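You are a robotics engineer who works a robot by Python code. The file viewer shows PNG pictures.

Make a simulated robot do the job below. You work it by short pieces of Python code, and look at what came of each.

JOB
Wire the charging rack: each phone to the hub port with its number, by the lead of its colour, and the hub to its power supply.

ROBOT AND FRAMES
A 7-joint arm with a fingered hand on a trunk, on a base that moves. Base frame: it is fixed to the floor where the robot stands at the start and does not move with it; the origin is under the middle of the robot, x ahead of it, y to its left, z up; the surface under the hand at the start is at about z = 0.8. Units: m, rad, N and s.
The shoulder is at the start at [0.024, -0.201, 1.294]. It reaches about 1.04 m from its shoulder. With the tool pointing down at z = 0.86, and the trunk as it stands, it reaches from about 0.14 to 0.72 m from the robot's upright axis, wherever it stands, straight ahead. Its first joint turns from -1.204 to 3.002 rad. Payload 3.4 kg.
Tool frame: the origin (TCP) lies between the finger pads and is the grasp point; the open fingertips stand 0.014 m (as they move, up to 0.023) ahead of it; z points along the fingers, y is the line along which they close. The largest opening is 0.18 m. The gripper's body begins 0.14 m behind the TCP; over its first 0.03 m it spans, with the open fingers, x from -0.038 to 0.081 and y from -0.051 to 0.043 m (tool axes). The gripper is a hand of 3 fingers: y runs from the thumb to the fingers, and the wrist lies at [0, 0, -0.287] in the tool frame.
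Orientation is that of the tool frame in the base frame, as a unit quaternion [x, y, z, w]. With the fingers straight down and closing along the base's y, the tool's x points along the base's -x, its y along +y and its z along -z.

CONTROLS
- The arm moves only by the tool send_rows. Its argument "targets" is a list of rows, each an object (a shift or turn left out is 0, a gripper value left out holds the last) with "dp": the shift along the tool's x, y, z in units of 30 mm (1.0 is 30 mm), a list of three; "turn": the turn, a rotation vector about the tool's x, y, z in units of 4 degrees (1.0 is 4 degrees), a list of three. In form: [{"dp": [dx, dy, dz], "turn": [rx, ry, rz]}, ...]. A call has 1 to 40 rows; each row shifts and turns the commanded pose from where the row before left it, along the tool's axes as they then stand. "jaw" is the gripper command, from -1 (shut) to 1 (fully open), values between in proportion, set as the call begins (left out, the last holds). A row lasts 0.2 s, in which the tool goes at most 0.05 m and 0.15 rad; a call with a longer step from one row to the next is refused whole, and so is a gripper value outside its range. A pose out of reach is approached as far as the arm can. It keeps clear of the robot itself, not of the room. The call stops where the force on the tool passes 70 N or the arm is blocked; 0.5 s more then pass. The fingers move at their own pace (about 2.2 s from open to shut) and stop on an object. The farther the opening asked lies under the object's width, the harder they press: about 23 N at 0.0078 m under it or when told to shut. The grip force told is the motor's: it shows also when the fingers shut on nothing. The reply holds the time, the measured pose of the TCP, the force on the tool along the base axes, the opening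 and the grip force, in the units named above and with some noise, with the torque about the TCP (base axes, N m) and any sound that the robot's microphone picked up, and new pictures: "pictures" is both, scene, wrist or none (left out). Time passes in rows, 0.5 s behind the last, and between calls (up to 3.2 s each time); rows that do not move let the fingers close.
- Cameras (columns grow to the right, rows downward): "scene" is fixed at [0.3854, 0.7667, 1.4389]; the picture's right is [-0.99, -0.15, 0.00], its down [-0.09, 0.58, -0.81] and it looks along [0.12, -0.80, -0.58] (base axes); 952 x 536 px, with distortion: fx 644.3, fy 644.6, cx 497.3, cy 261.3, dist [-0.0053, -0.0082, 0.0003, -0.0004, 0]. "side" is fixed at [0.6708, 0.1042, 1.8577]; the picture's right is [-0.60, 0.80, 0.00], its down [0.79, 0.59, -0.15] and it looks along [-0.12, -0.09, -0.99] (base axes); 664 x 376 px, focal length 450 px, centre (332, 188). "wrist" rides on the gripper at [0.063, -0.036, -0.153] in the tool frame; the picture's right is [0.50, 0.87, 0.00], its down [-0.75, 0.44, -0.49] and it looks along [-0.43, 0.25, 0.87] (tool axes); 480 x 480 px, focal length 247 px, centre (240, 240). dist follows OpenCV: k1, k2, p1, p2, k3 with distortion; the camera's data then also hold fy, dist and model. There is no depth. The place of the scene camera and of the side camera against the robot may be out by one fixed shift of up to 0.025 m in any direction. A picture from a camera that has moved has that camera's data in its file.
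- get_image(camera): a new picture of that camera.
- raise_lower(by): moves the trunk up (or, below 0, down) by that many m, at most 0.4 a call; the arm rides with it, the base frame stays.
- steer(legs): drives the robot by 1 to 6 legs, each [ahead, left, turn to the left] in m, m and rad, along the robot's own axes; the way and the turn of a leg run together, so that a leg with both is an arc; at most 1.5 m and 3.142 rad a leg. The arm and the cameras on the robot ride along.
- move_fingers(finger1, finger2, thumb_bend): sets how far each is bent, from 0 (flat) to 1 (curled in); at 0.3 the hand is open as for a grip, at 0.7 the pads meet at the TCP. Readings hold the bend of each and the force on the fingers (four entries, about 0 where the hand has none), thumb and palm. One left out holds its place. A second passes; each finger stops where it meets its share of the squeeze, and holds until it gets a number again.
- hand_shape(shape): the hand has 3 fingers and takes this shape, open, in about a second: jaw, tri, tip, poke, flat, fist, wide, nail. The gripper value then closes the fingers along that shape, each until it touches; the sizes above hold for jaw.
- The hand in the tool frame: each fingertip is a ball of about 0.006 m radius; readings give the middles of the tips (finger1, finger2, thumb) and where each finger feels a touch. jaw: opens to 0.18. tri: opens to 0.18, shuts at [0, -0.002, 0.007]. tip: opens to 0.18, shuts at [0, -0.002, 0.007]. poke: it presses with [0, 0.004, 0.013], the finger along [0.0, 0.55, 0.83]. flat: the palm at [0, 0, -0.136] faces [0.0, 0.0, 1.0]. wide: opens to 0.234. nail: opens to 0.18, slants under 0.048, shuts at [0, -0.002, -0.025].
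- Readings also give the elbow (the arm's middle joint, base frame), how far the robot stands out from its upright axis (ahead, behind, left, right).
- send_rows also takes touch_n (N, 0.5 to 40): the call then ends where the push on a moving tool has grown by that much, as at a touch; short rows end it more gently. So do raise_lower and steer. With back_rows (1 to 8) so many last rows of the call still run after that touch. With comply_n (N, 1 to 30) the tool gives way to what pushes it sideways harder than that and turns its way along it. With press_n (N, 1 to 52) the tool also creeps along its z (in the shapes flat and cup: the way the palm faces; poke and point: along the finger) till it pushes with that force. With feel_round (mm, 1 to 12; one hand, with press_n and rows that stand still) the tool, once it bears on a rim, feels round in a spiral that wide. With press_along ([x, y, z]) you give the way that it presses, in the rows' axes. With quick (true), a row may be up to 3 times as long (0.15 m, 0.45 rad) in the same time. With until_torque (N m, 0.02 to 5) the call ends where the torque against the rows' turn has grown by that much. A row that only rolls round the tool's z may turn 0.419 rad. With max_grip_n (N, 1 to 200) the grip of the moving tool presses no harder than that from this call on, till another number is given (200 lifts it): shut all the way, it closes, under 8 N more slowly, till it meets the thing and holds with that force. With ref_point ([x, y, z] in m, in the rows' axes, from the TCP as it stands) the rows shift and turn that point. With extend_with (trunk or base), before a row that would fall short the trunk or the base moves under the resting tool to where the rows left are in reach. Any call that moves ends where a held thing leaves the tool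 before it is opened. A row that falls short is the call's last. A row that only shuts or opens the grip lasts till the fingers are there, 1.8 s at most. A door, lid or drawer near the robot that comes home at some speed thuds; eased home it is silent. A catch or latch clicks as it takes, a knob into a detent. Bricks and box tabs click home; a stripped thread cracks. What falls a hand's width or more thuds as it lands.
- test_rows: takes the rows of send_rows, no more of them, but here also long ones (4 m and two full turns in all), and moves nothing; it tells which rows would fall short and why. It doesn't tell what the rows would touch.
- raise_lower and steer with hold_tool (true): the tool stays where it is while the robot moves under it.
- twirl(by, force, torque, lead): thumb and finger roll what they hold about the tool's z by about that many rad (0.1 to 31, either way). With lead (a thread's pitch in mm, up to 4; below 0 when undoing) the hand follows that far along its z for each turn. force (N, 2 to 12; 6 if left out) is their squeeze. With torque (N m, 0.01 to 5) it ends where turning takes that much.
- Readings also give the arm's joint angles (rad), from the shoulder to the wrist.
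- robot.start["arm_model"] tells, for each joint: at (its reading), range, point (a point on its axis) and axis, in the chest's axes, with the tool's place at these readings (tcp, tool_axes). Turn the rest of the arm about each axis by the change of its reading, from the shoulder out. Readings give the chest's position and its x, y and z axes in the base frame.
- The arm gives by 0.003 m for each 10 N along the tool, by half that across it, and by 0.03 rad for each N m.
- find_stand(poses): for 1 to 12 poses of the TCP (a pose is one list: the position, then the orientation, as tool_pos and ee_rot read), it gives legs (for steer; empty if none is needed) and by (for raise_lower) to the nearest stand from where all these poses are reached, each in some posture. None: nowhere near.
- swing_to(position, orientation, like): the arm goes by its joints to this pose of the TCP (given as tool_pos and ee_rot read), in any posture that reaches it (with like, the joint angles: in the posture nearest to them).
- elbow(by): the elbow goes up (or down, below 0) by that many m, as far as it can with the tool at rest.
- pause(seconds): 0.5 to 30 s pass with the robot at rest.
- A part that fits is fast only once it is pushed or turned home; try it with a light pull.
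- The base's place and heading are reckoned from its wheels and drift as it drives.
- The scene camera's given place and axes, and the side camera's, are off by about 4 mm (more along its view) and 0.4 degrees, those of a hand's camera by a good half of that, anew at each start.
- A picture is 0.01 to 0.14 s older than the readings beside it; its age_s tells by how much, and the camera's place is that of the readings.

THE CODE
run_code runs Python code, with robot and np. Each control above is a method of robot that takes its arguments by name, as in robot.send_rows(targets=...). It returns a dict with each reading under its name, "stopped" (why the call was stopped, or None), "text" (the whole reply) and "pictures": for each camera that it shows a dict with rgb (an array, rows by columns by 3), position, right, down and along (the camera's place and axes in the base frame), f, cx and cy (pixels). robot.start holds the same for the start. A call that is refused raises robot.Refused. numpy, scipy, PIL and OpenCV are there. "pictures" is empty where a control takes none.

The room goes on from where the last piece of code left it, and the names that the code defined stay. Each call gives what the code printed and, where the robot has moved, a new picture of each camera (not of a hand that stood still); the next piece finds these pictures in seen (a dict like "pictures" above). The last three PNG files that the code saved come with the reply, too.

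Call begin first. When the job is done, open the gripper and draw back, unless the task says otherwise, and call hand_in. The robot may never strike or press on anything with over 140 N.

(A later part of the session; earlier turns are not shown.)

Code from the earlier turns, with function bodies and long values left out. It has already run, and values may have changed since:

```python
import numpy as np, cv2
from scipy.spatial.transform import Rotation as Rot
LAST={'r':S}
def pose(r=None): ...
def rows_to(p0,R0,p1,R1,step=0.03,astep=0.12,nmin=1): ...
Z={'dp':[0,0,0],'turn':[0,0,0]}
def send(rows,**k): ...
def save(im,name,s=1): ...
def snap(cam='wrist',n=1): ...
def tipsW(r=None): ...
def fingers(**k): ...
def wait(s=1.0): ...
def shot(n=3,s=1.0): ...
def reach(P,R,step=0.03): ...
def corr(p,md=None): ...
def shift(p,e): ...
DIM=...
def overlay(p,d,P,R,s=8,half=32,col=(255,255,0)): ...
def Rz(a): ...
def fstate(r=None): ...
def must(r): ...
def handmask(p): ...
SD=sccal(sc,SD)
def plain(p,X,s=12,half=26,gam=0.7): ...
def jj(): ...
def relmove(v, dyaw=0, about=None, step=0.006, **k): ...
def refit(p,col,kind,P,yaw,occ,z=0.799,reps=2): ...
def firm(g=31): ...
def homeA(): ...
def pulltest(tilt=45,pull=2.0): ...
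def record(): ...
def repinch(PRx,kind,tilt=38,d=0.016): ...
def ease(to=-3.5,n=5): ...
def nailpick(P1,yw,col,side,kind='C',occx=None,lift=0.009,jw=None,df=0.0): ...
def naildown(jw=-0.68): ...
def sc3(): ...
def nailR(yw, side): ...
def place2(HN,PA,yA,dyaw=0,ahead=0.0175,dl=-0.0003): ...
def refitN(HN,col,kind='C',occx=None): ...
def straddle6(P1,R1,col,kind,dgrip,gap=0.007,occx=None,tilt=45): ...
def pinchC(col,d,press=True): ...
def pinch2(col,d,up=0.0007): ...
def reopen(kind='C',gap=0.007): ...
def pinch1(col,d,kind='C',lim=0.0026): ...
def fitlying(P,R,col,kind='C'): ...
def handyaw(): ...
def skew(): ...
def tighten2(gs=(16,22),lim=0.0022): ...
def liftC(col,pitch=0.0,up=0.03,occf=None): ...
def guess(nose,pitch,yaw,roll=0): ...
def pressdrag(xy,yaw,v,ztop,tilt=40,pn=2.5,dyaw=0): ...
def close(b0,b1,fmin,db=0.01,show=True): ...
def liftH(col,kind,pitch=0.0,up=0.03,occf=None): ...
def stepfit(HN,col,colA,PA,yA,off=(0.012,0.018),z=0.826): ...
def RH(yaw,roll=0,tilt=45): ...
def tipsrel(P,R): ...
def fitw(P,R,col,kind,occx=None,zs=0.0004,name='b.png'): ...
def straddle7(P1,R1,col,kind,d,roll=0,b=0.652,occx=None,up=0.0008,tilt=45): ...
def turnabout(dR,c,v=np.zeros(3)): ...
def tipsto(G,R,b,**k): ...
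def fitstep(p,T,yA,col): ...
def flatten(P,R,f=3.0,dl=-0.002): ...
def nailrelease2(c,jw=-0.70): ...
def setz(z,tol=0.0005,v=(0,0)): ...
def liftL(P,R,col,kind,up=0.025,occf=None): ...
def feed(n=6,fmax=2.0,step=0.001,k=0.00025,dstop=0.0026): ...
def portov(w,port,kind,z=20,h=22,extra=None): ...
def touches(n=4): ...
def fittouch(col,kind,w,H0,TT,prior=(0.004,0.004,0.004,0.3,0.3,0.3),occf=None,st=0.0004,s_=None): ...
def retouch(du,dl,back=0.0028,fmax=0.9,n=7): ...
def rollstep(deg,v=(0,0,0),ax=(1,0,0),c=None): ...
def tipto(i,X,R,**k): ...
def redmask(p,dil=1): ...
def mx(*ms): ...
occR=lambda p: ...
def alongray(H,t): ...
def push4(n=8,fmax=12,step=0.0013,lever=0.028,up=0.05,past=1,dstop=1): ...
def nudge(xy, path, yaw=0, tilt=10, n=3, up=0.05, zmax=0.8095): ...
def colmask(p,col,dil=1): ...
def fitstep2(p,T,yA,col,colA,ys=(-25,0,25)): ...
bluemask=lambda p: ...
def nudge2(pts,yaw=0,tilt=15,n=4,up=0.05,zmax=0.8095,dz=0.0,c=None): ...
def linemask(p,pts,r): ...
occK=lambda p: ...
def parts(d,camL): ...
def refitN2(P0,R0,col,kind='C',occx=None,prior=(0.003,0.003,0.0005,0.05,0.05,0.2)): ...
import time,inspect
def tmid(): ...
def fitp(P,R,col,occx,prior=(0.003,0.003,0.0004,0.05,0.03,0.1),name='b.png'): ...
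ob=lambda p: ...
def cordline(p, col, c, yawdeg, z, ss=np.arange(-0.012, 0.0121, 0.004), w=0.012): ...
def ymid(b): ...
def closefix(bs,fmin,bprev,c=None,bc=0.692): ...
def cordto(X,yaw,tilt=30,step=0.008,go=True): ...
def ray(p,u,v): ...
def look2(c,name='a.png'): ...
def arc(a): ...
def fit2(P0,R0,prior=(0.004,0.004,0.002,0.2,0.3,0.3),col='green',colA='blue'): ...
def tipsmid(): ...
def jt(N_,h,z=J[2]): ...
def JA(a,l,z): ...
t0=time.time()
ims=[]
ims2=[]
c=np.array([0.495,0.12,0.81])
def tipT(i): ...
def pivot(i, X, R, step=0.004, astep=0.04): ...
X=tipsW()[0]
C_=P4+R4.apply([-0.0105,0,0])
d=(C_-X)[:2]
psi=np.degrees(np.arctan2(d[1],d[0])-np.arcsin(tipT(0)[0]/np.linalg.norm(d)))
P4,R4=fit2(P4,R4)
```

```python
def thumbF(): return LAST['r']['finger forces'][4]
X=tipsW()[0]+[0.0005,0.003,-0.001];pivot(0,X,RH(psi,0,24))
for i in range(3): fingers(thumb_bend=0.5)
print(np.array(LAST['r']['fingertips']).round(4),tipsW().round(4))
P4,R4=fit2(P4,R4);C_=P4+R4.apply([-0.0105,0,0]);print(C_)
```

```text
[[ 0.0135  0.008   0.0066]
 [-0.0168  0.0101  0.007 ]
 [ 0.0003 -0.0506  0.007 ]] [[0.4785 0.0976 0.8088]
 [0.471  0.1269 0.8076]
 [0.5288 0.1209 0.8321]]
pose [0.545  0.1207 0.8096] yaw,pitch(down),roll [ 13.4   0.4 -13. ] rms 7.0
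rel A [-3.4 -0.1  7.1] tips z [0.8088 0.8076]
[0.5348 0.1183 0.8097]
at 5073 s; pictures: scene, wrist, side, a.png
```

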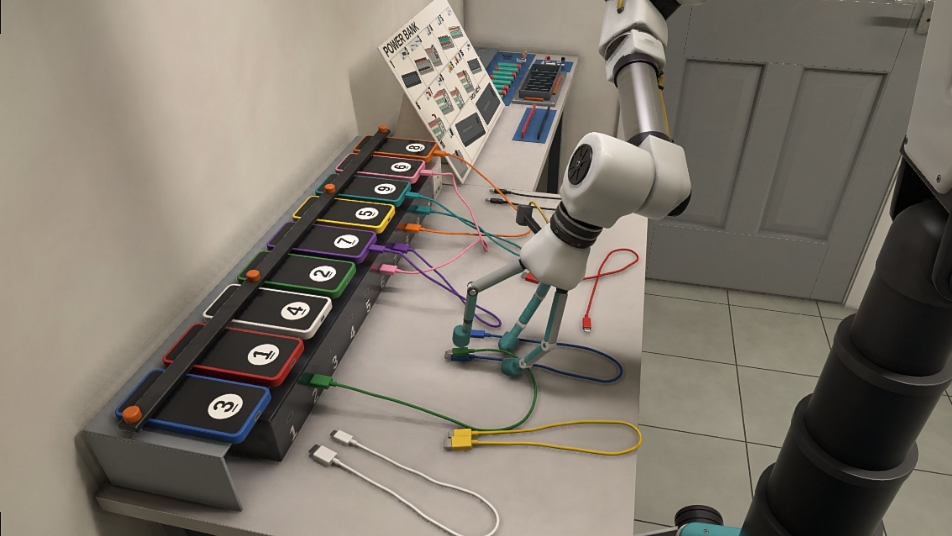

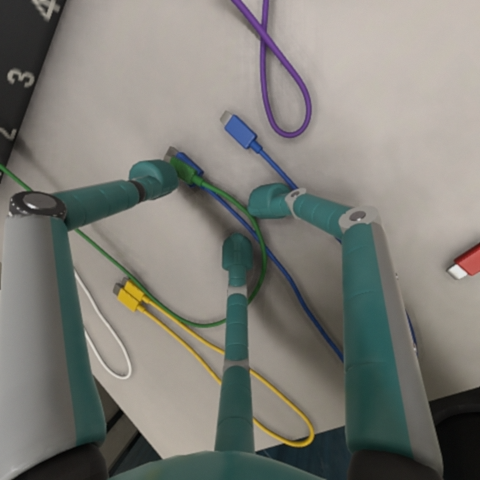

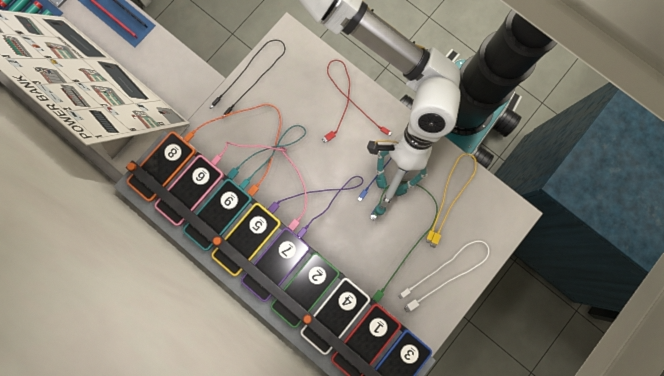

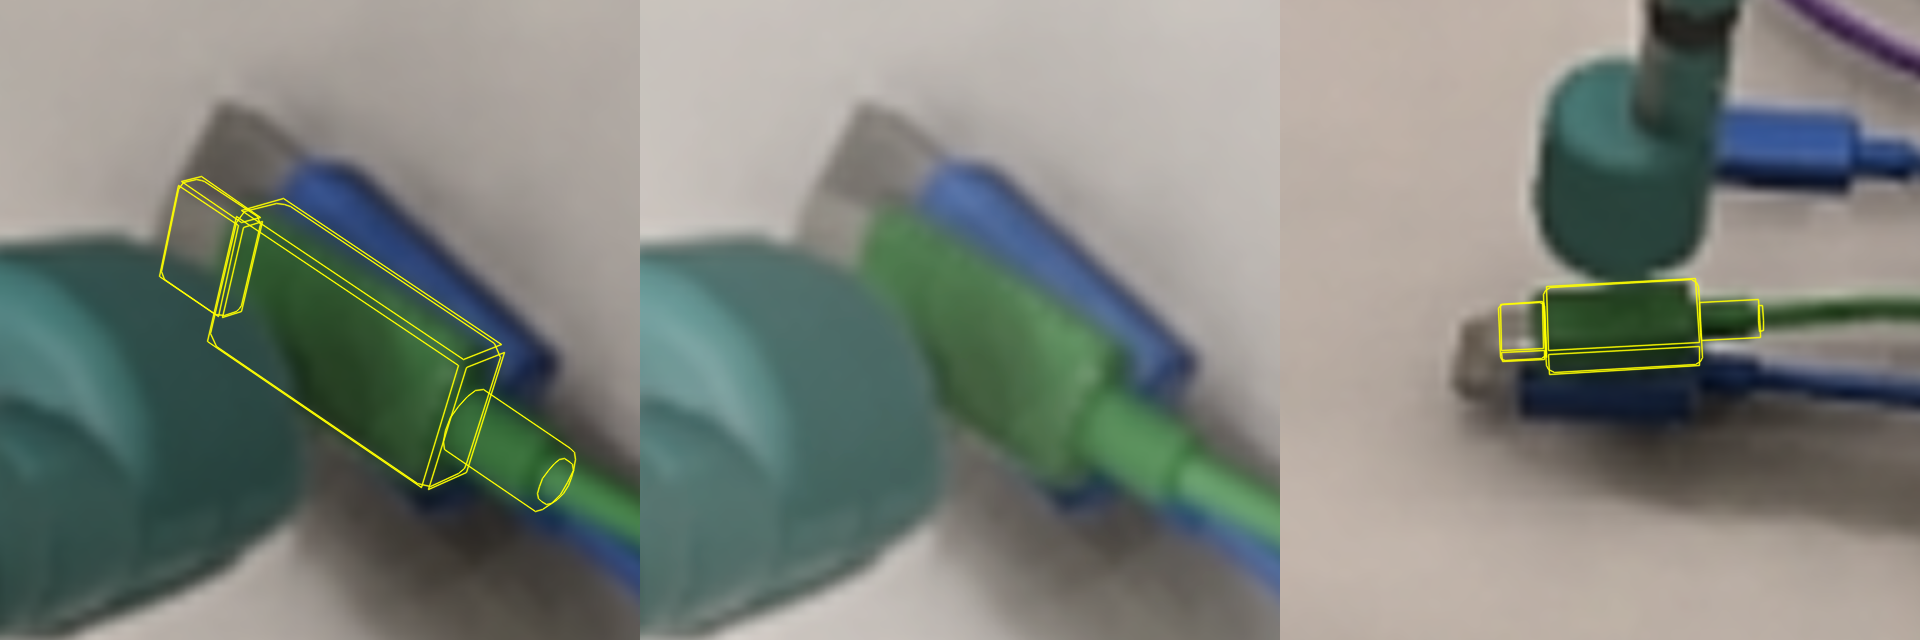

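```python
psi=8.5;X=tipsW()[0]+[-0.0015,0.0003,0.0018];tl=17
pivot(0,X,RH(psi,0,tl));print(tipsW().round(4),thumbF())
while tl>5:
    tl-=1.0;pivot(0,X,RH(psi,0,tl));f=thumbF();print(tl,tipsW()[2].round(4),f)
    if f>0.45: break
P4,R4=fit2(P4-[0.001,0,0],Rz(np.radians(12)),prior=(0.003,0.003,0.0005,0.1,0.05,0.2));print(tipsW().round(4),LAST['r']['finger forces'],LAST['r']['touch'])
```

```text
[[0.4775 0.0964 0.8096]
 [0.4709 0.1261 0.8087]
 [0.5309 0.1181 0.8265]] 0.0
16.0 [0.5296 0.1204 0.8279] 0.0
15.0 [0.5313 0.1174 0.8249] 0.0
14.0 [0.5315 0.121  0.8245] 0.0
13.0 [0.531  0.121  0.8233] 0.0
12.0 [0.5323 0.1195 0.8225] 0.0
11.0 [0.5331 0.1194 0.8234] 0.1
10.0 [0.5334 0.1198 0.8204] 3.4
pose [0.537  0.121  0.8093] yaw,pitch(down),roll [10.9  0.4  8.2] rms 6.6
rel A [-11.5   0.9   6.8] tips z [0.8111 0.8105]
[[0.476  0.0975 0.8111]
 [0.4705 0.1263 0.8105]
 [0.5338 0.1188 0.8204]] [0.1, 0.0, 0.1, 0.1, 5.3, 0.0] [None, None, [0.0004, -0.0542, 0.0136]]
at 5081 s; pictures: scene, wrist, side, a.png
```

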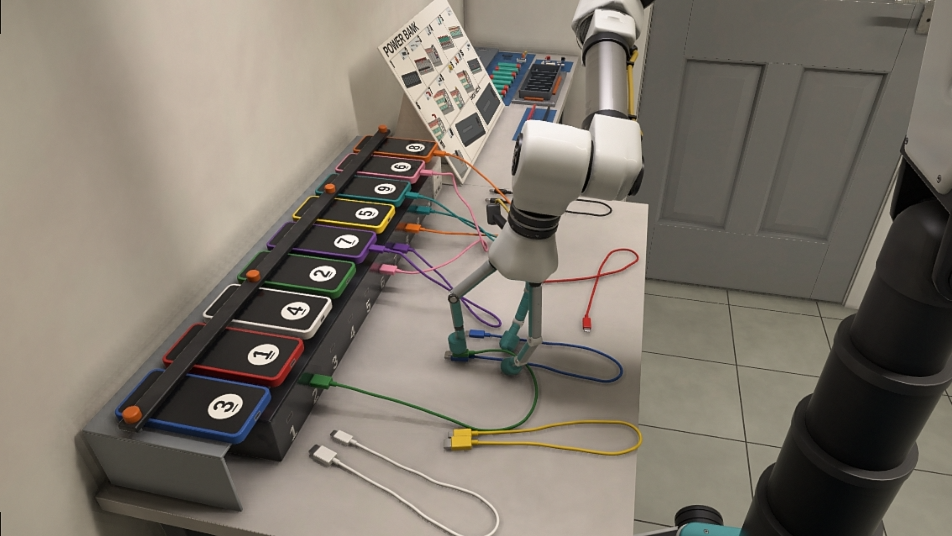

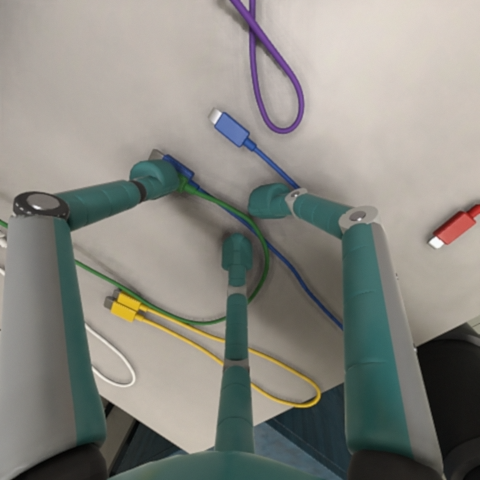

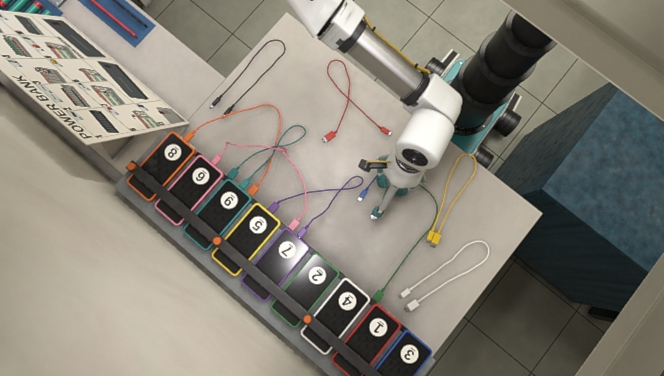

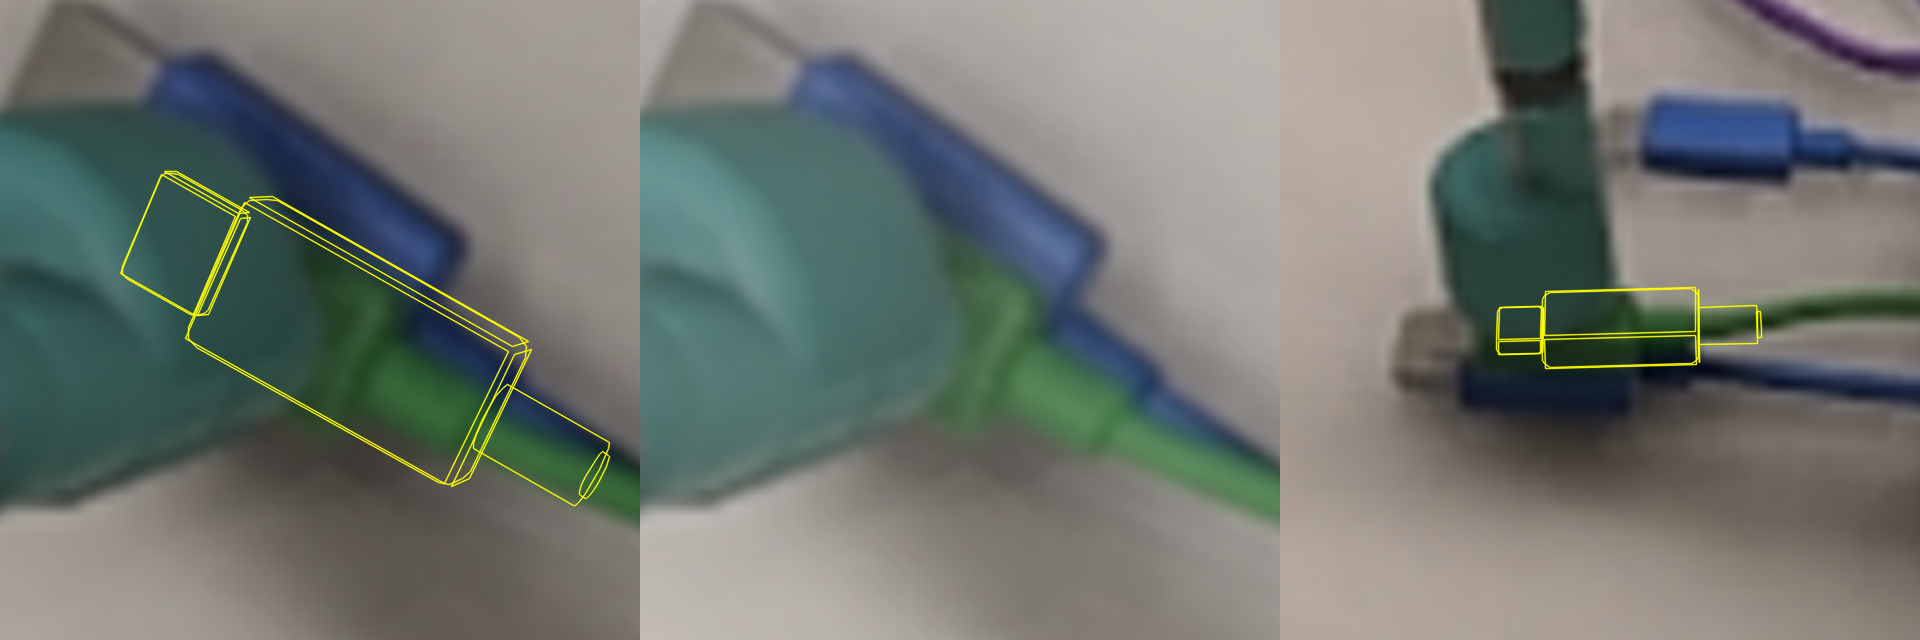

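```python
Xt=tipsW()[2].copy();Xt[:2]+=[-0.0005,0.0];Xt[2]+=0.0008
def walk(b,zf,fwd=0.0016,ft=2.0):
    global Xt
    t=tipT(2);m=(tipT(0)+tipT(1))/2;D=m[1]-t[1];tl=np.degrees(np.arcsin(np.clip((Xt[2]-zf)/D,0,0.6))-np.arctan2(m[2]-t[2],D))
    pivot(2,Xt+Rz(np.radians(psi)).apply([fwd,0,0]),RH(psi,0,tl));f0=thumbF()
    if b: fingers(thumb_bend=b)
    f=thumbF();Xt[2]+=np.clip(((f0+f)/2-ft)*0.00018,-0.0006,0.0008)
    print('b',b,'tilt %.1f'%tl,'f',f0,f,'thumb',tipsW()[2].round(4),'fingers',tipsW()[:2].mean(0).round(4),LAST['r']['finger forces'][:2])
ims=[];c=np.array([0.52,0.118,0.812])
for b in (0.515,0.53,0.545,0.56,0.575):
    walk(b,0.8105);ims.append(np.vstack([plain(corr(snap('wrist',1)),c,5,38),plain(shift(snap('scene',2),SD),c,10,19)]))
    if thumbF()<0.2 : print('light')
save(np.hstack(ims),'a.png')
```

```text
b 0.515 tilt 11.0 f 0.1 0.6 thumb [0.5302 0.1193 0.8205] fingers [0.4728 0.1125 0.8092] [0.0, 0.1]
b 0.53 tilt 9.8 f 3.2 0.0 thumb [0.5359 0.117  0.8215] fingers [0.4769 0.1096 0.8097] [0.0, 0.0]
light
b 0.545 tilt 8.2 f 0.3 0.7 thumb [0.5355 0.1212 0.8199] fingers [0.4767 0.1144 0.8107] [0.0, 0.0]
b 0.56 tilt 9.2 f 3.0 1.0 thumb [0.5357 0.1174 0.8186] fingers [0.4757 0.1103 0.811 ] [0.1, 0.0]
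b 0.575 tilt 11.4 f 0.0 0.1 thumb [0.5187 0.1187 0.8184] fingers [0.4747 0.1132 0.8097] [0.0, 0.1]
light
at 5094 s; pictures: scene, wrist, side, a.png
```

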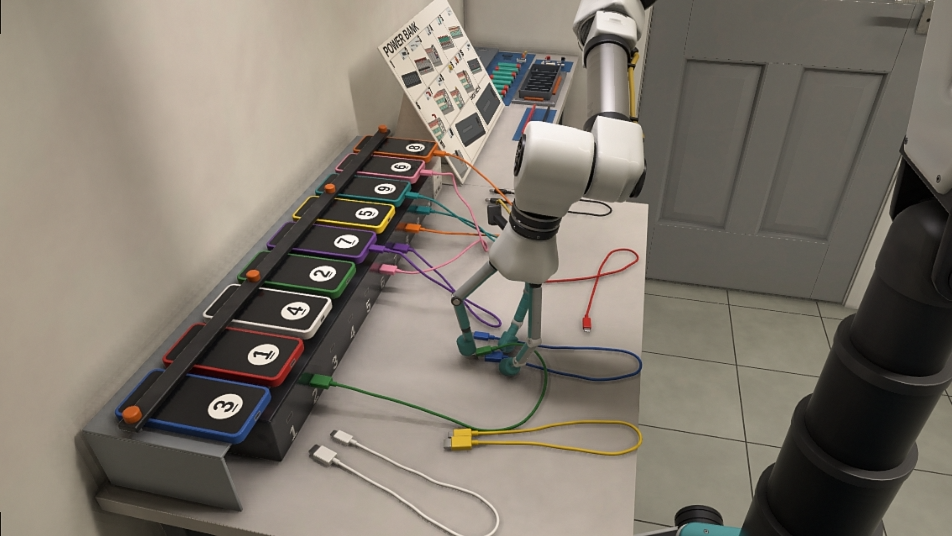

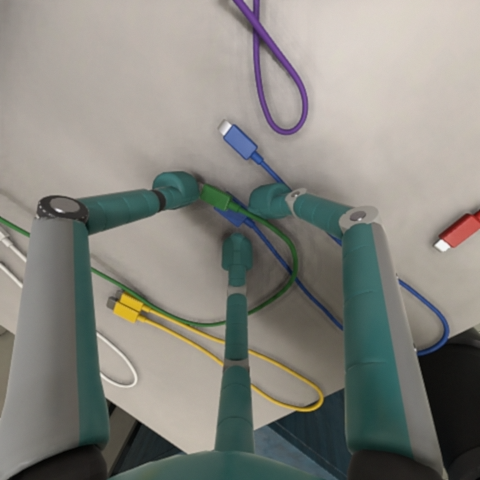

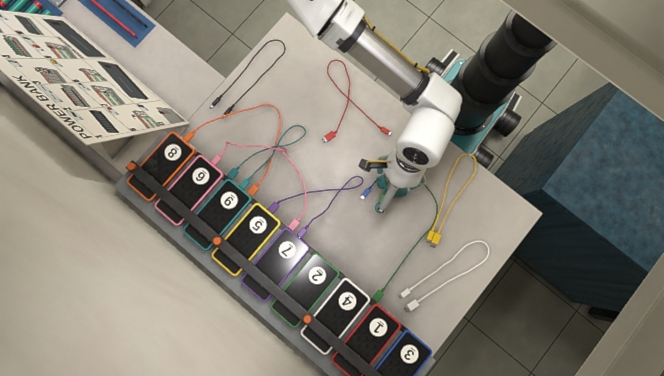

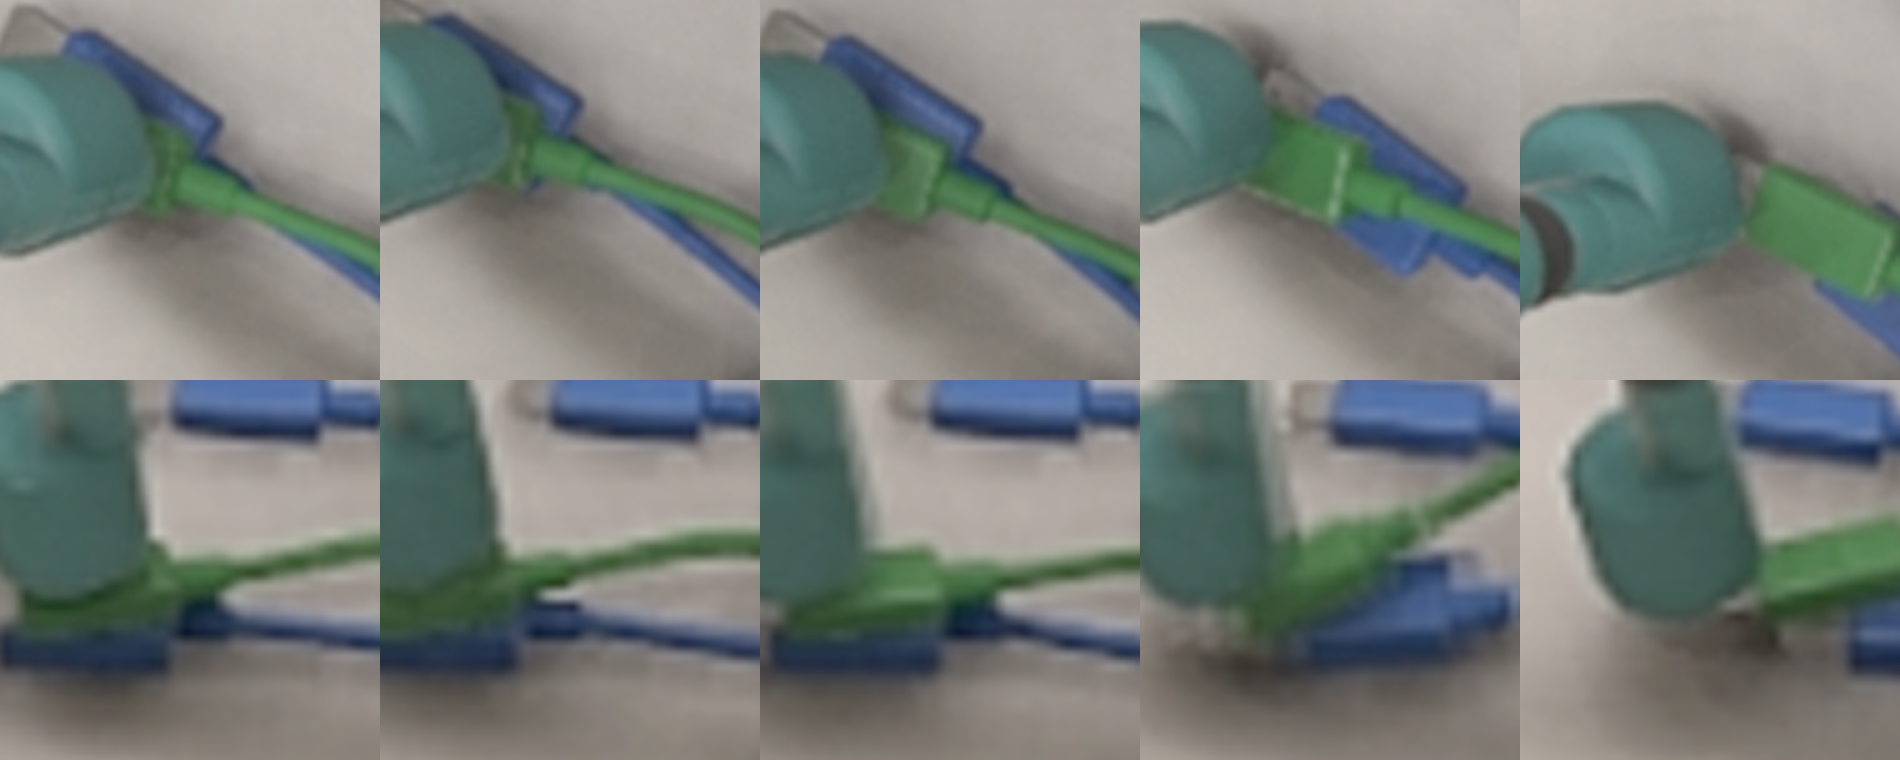

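```python
R0=Rot.from_euler('ZYX',[15,15,0],degrees=True);P0=np.array([0.513,0.117,0.806])
P4,R4=fit2(P0,R0,prior=(0.006,0.006,0.003,0.3,0.3,0.3));print((tipsrel(P4,R4)*1000).round(1),(P4+R4.apply([-0.0275,0,0])).round(4),tipsW().round(4));fstate()
w=corr(shot(3,0.5));PA2,yA2=refit(w,'blue','A',np.array([0.503,0.12,0.8025]),0.0,mx(handmask(w),colmask(w,'green')),reps=4)
save(np.hstack([overlay(w,DIM['A'],PA2,Rz(yA2),10,32),plain(shift(snap('scene',4),SD),np.array([0.495,0.115,0.81]),10,32)]),'b.png')
```

```text
pose [0.5143 0.1155 0.8091] yaw,pitch(down),roll [17.   8.7 10. ] rms 4.7
rel A [-34.5  -2.8   6.6] tips z [0.8101 0.8093]
[[-39.2  -5.4  -3.3]
 [-36.4  23.9  -8.9]] [0.4883 0.1075 0.8132] [[0.4777 0.0984 0.8101]
 [0.4716 0.1277 0.8093]
 [0.5187 0.1186 0.8184]]
tips [[13.1, 8.3, 6.5], [-16.8, 10.1, 7.0], [-0.7, -36.0, 6.7]] f 0.1 0.1 0.1 g 0.0 w 0.0315 F [-0.1, 0.11, -0.1] z 0.8181
refit blue A [0.5016 0.115 ] 1.9 rms 3.2
at 5095 s; pictures: scene, wrist, side, a.png, b.png
```

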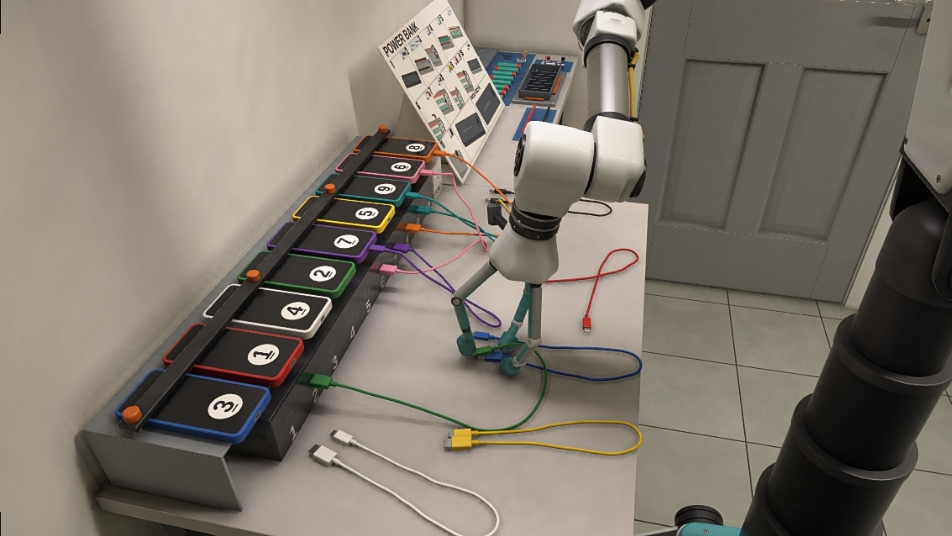

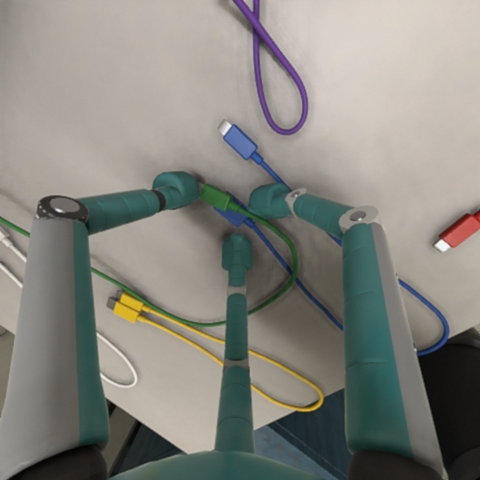

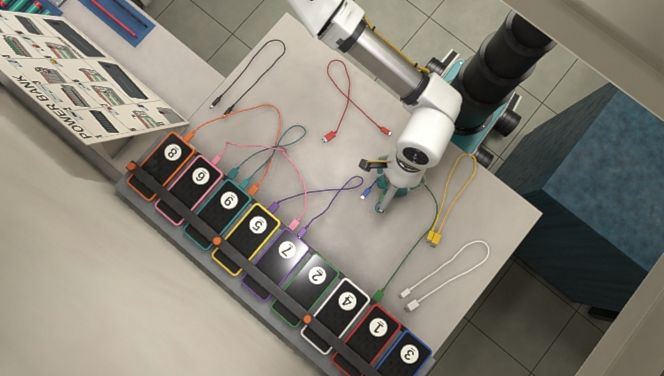

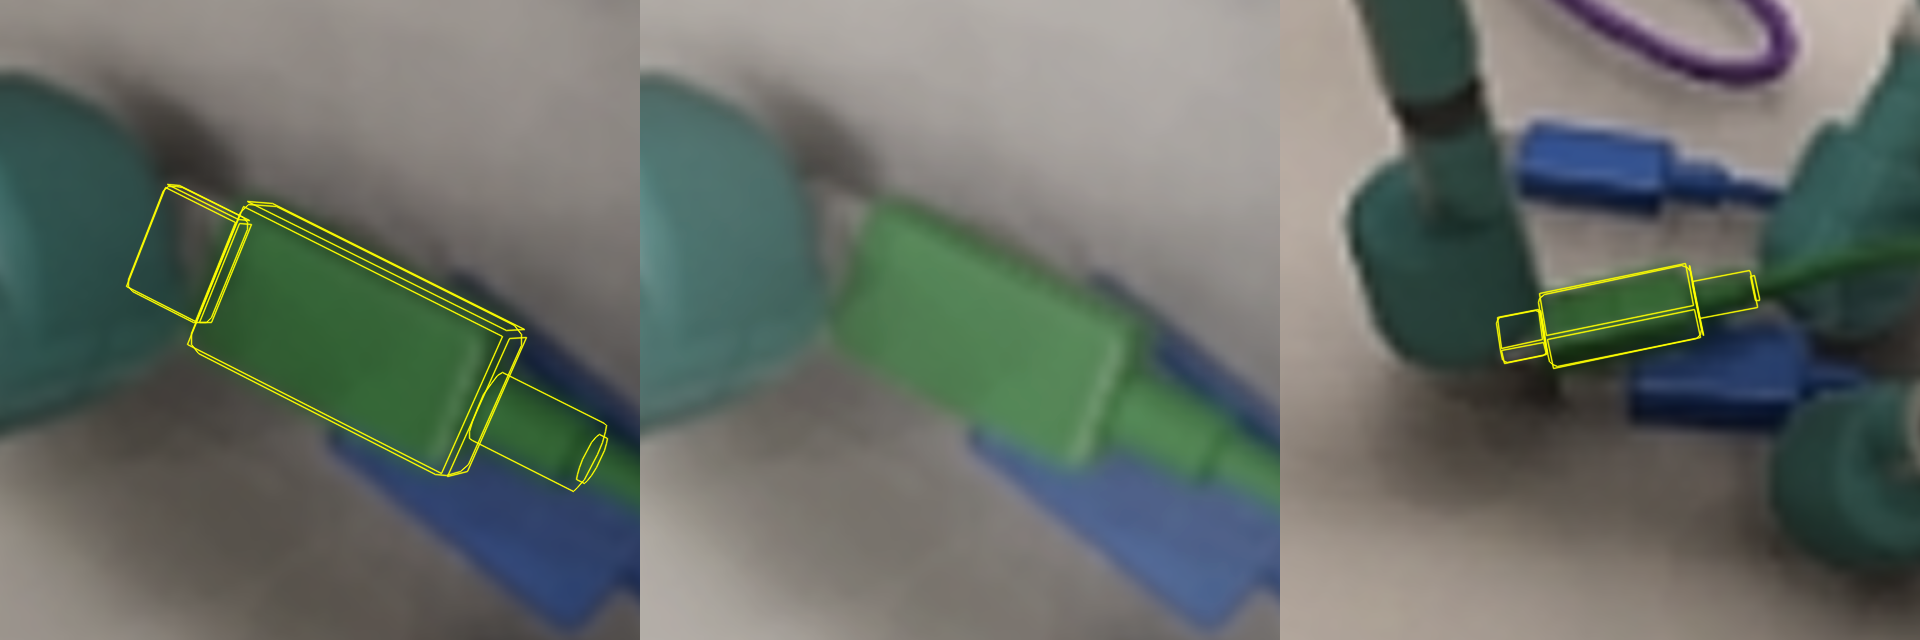

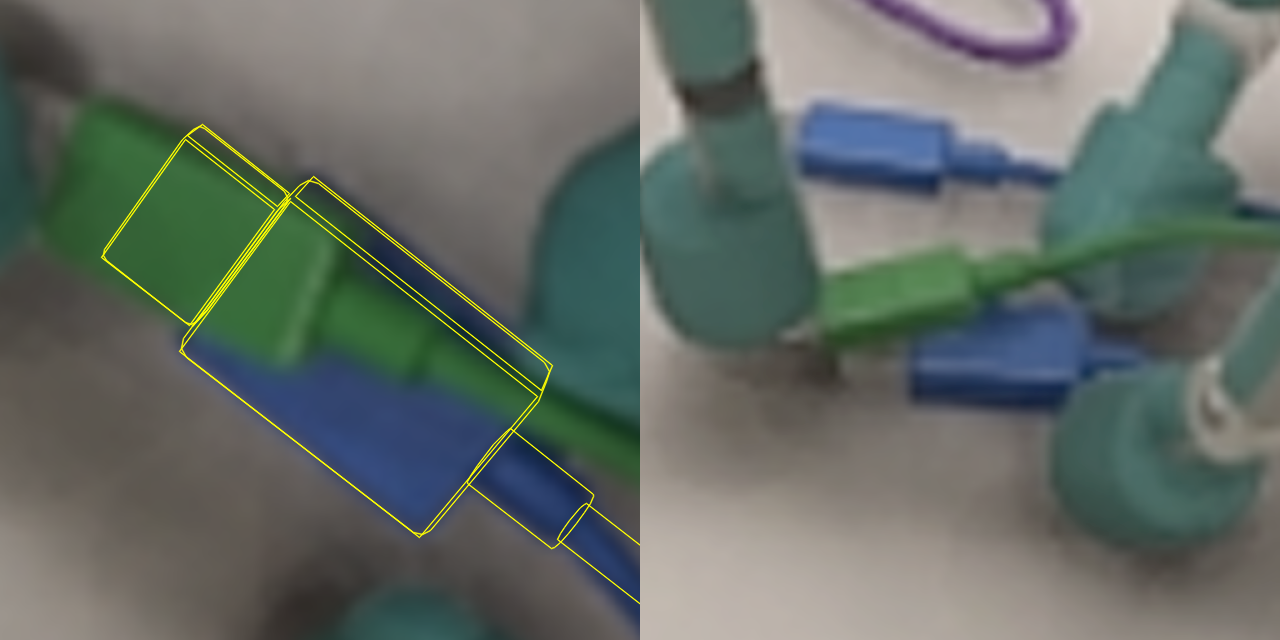

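```python
PA,yA=PA2,yA2
fingers(thumb_bend=0.525);fingers(thumb_bend=0.525);print(tipsW().round(4))
X=tipsW()[0]+[0,0,0.0005];t=tipT(2);m=tipT(0);D=m[1]-t[1];tl=np.degrees(np.arcsin((0.8140-X[2])/D)-np.arctan2(m[2]-t[2],D));psi=11;print(tl)
pivot(0,X,RH(psi,0,tl));print(tipsW().round(4),LAST['r']['finger forces'])
P4,R4=fit2(P4,R4,prior=(0.003,0.003,0.002,0.2,0.2,0.2));print((tipsrel(P4,R4)*1000).round(1),(R4.inv().apply(tipsW()[2]-P4)*1000).round(1))
```

```text
[[0.4777 0.0985 0.8101]
 [0.4716 0.1278 0.8093]
 [0.5285 0.1206 0.8205]]
3.6471763934636043
[[0.4783 0.0977 0.8113]
 [0.471  0.1268 0.8108]
 [0.5291 0.1217 0.8149]] [0.0, 0.1, 0.1, 0.1, 0.0, 0.0]
pose [0.5192 0.1137 0.8111] yaw,pitch(down),roll [14.6 20.5  4.5] rms 6.3
rel A [17.5 -1.9  8.6] tips z [0.8115 0.811 ]
[[-40.4  -5.1 -13.6]
 [-40.   24.8 -16.3]] [9.8 6.2 7.4]
at 5100 s; pictures: scene, wrist, side, a.png
```

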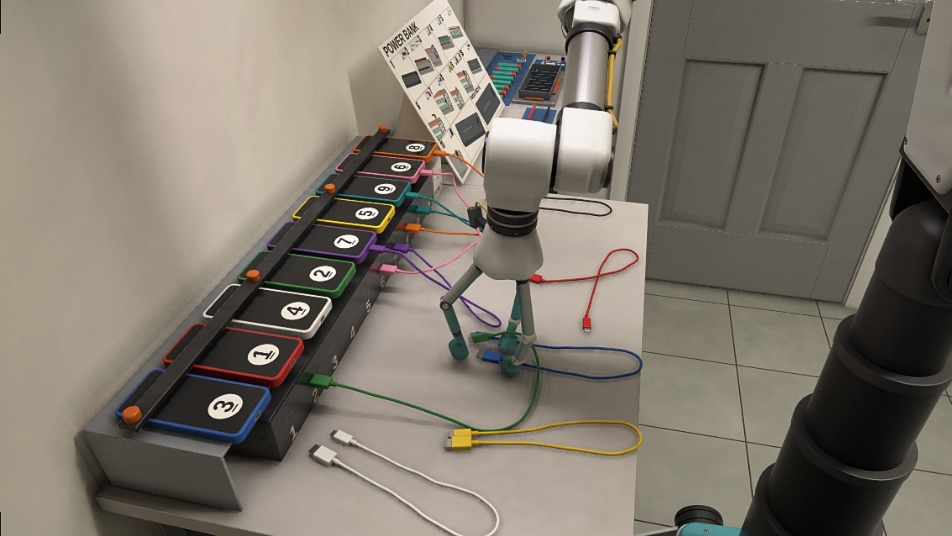

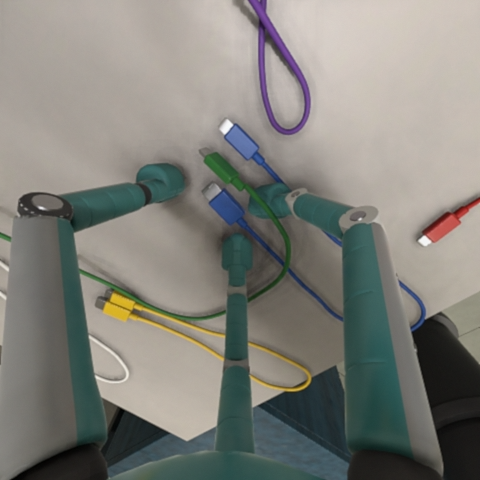

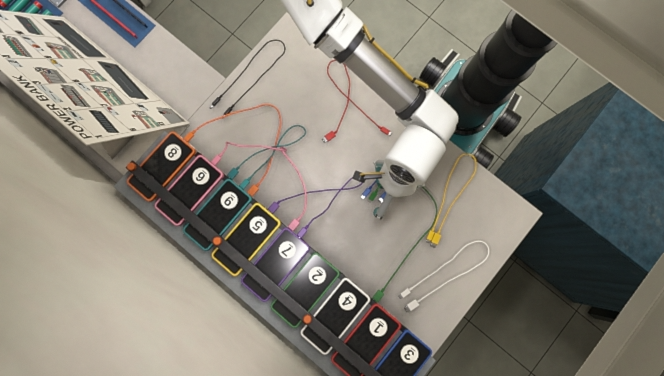

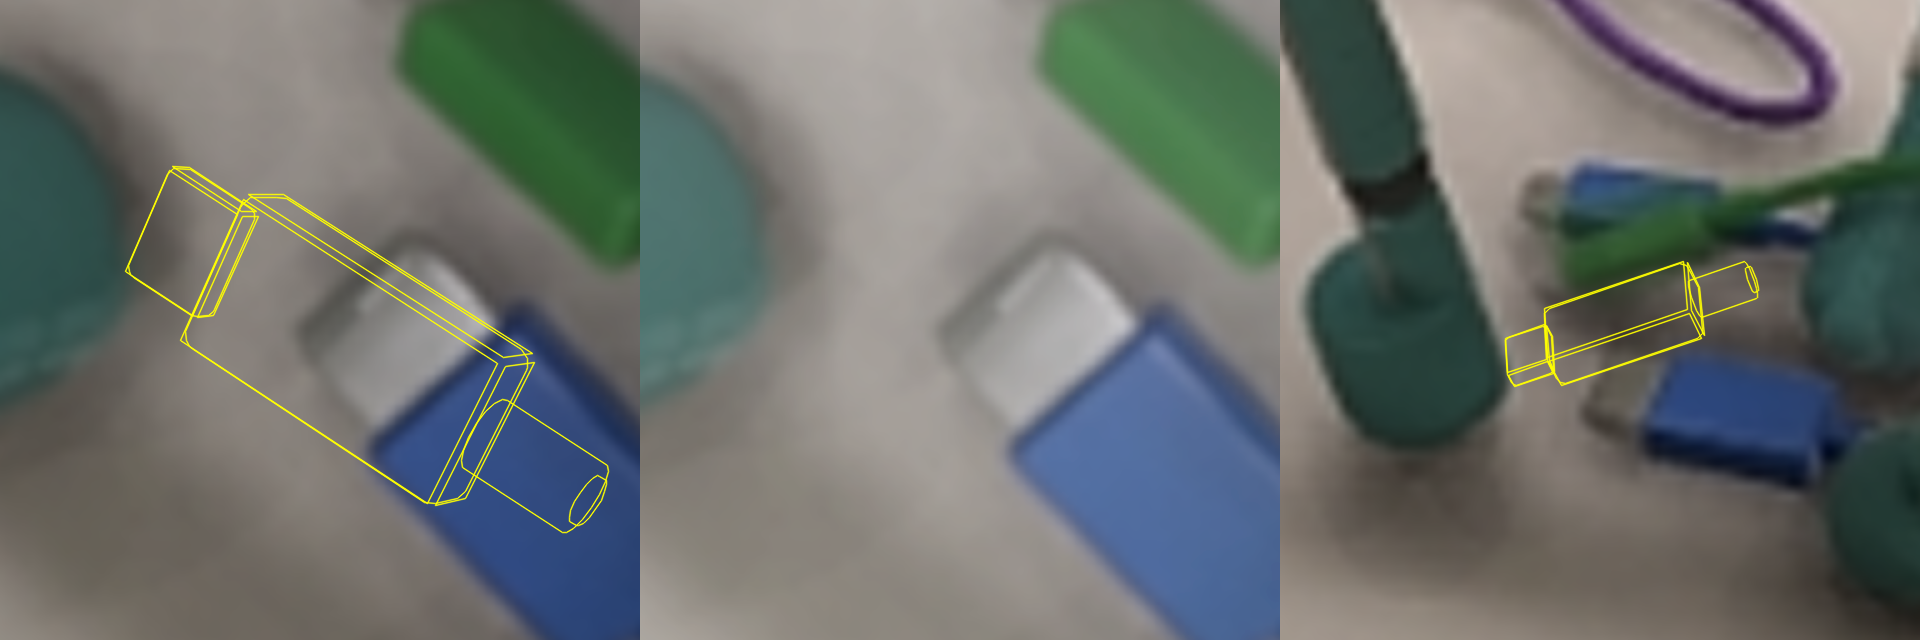

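```python
relmove([0,0,0.005]);ims=[];c=np.array([0.49,0.085,0.81])
for b in (0.63,0.59,0.54,0.48):
    fingers(finger1=b);ims.append(np.vstack([plain(corr(snap('wrist',1)),c,4,60),plain(shift(snap('scene',2),SD),c,6,40)]));print(tipsW()[0].round(4))
save(np.hstack(ims),'a.png')
```

```text
[0.4785 0.0929 0.8145]
[0.4744 0.0843 0.8146]
[0.4713 0.0743 0.8142]
[0.4676 0.0613 0.8134]
at 5105 s; pictures: scene, wrist, side, a.png
```

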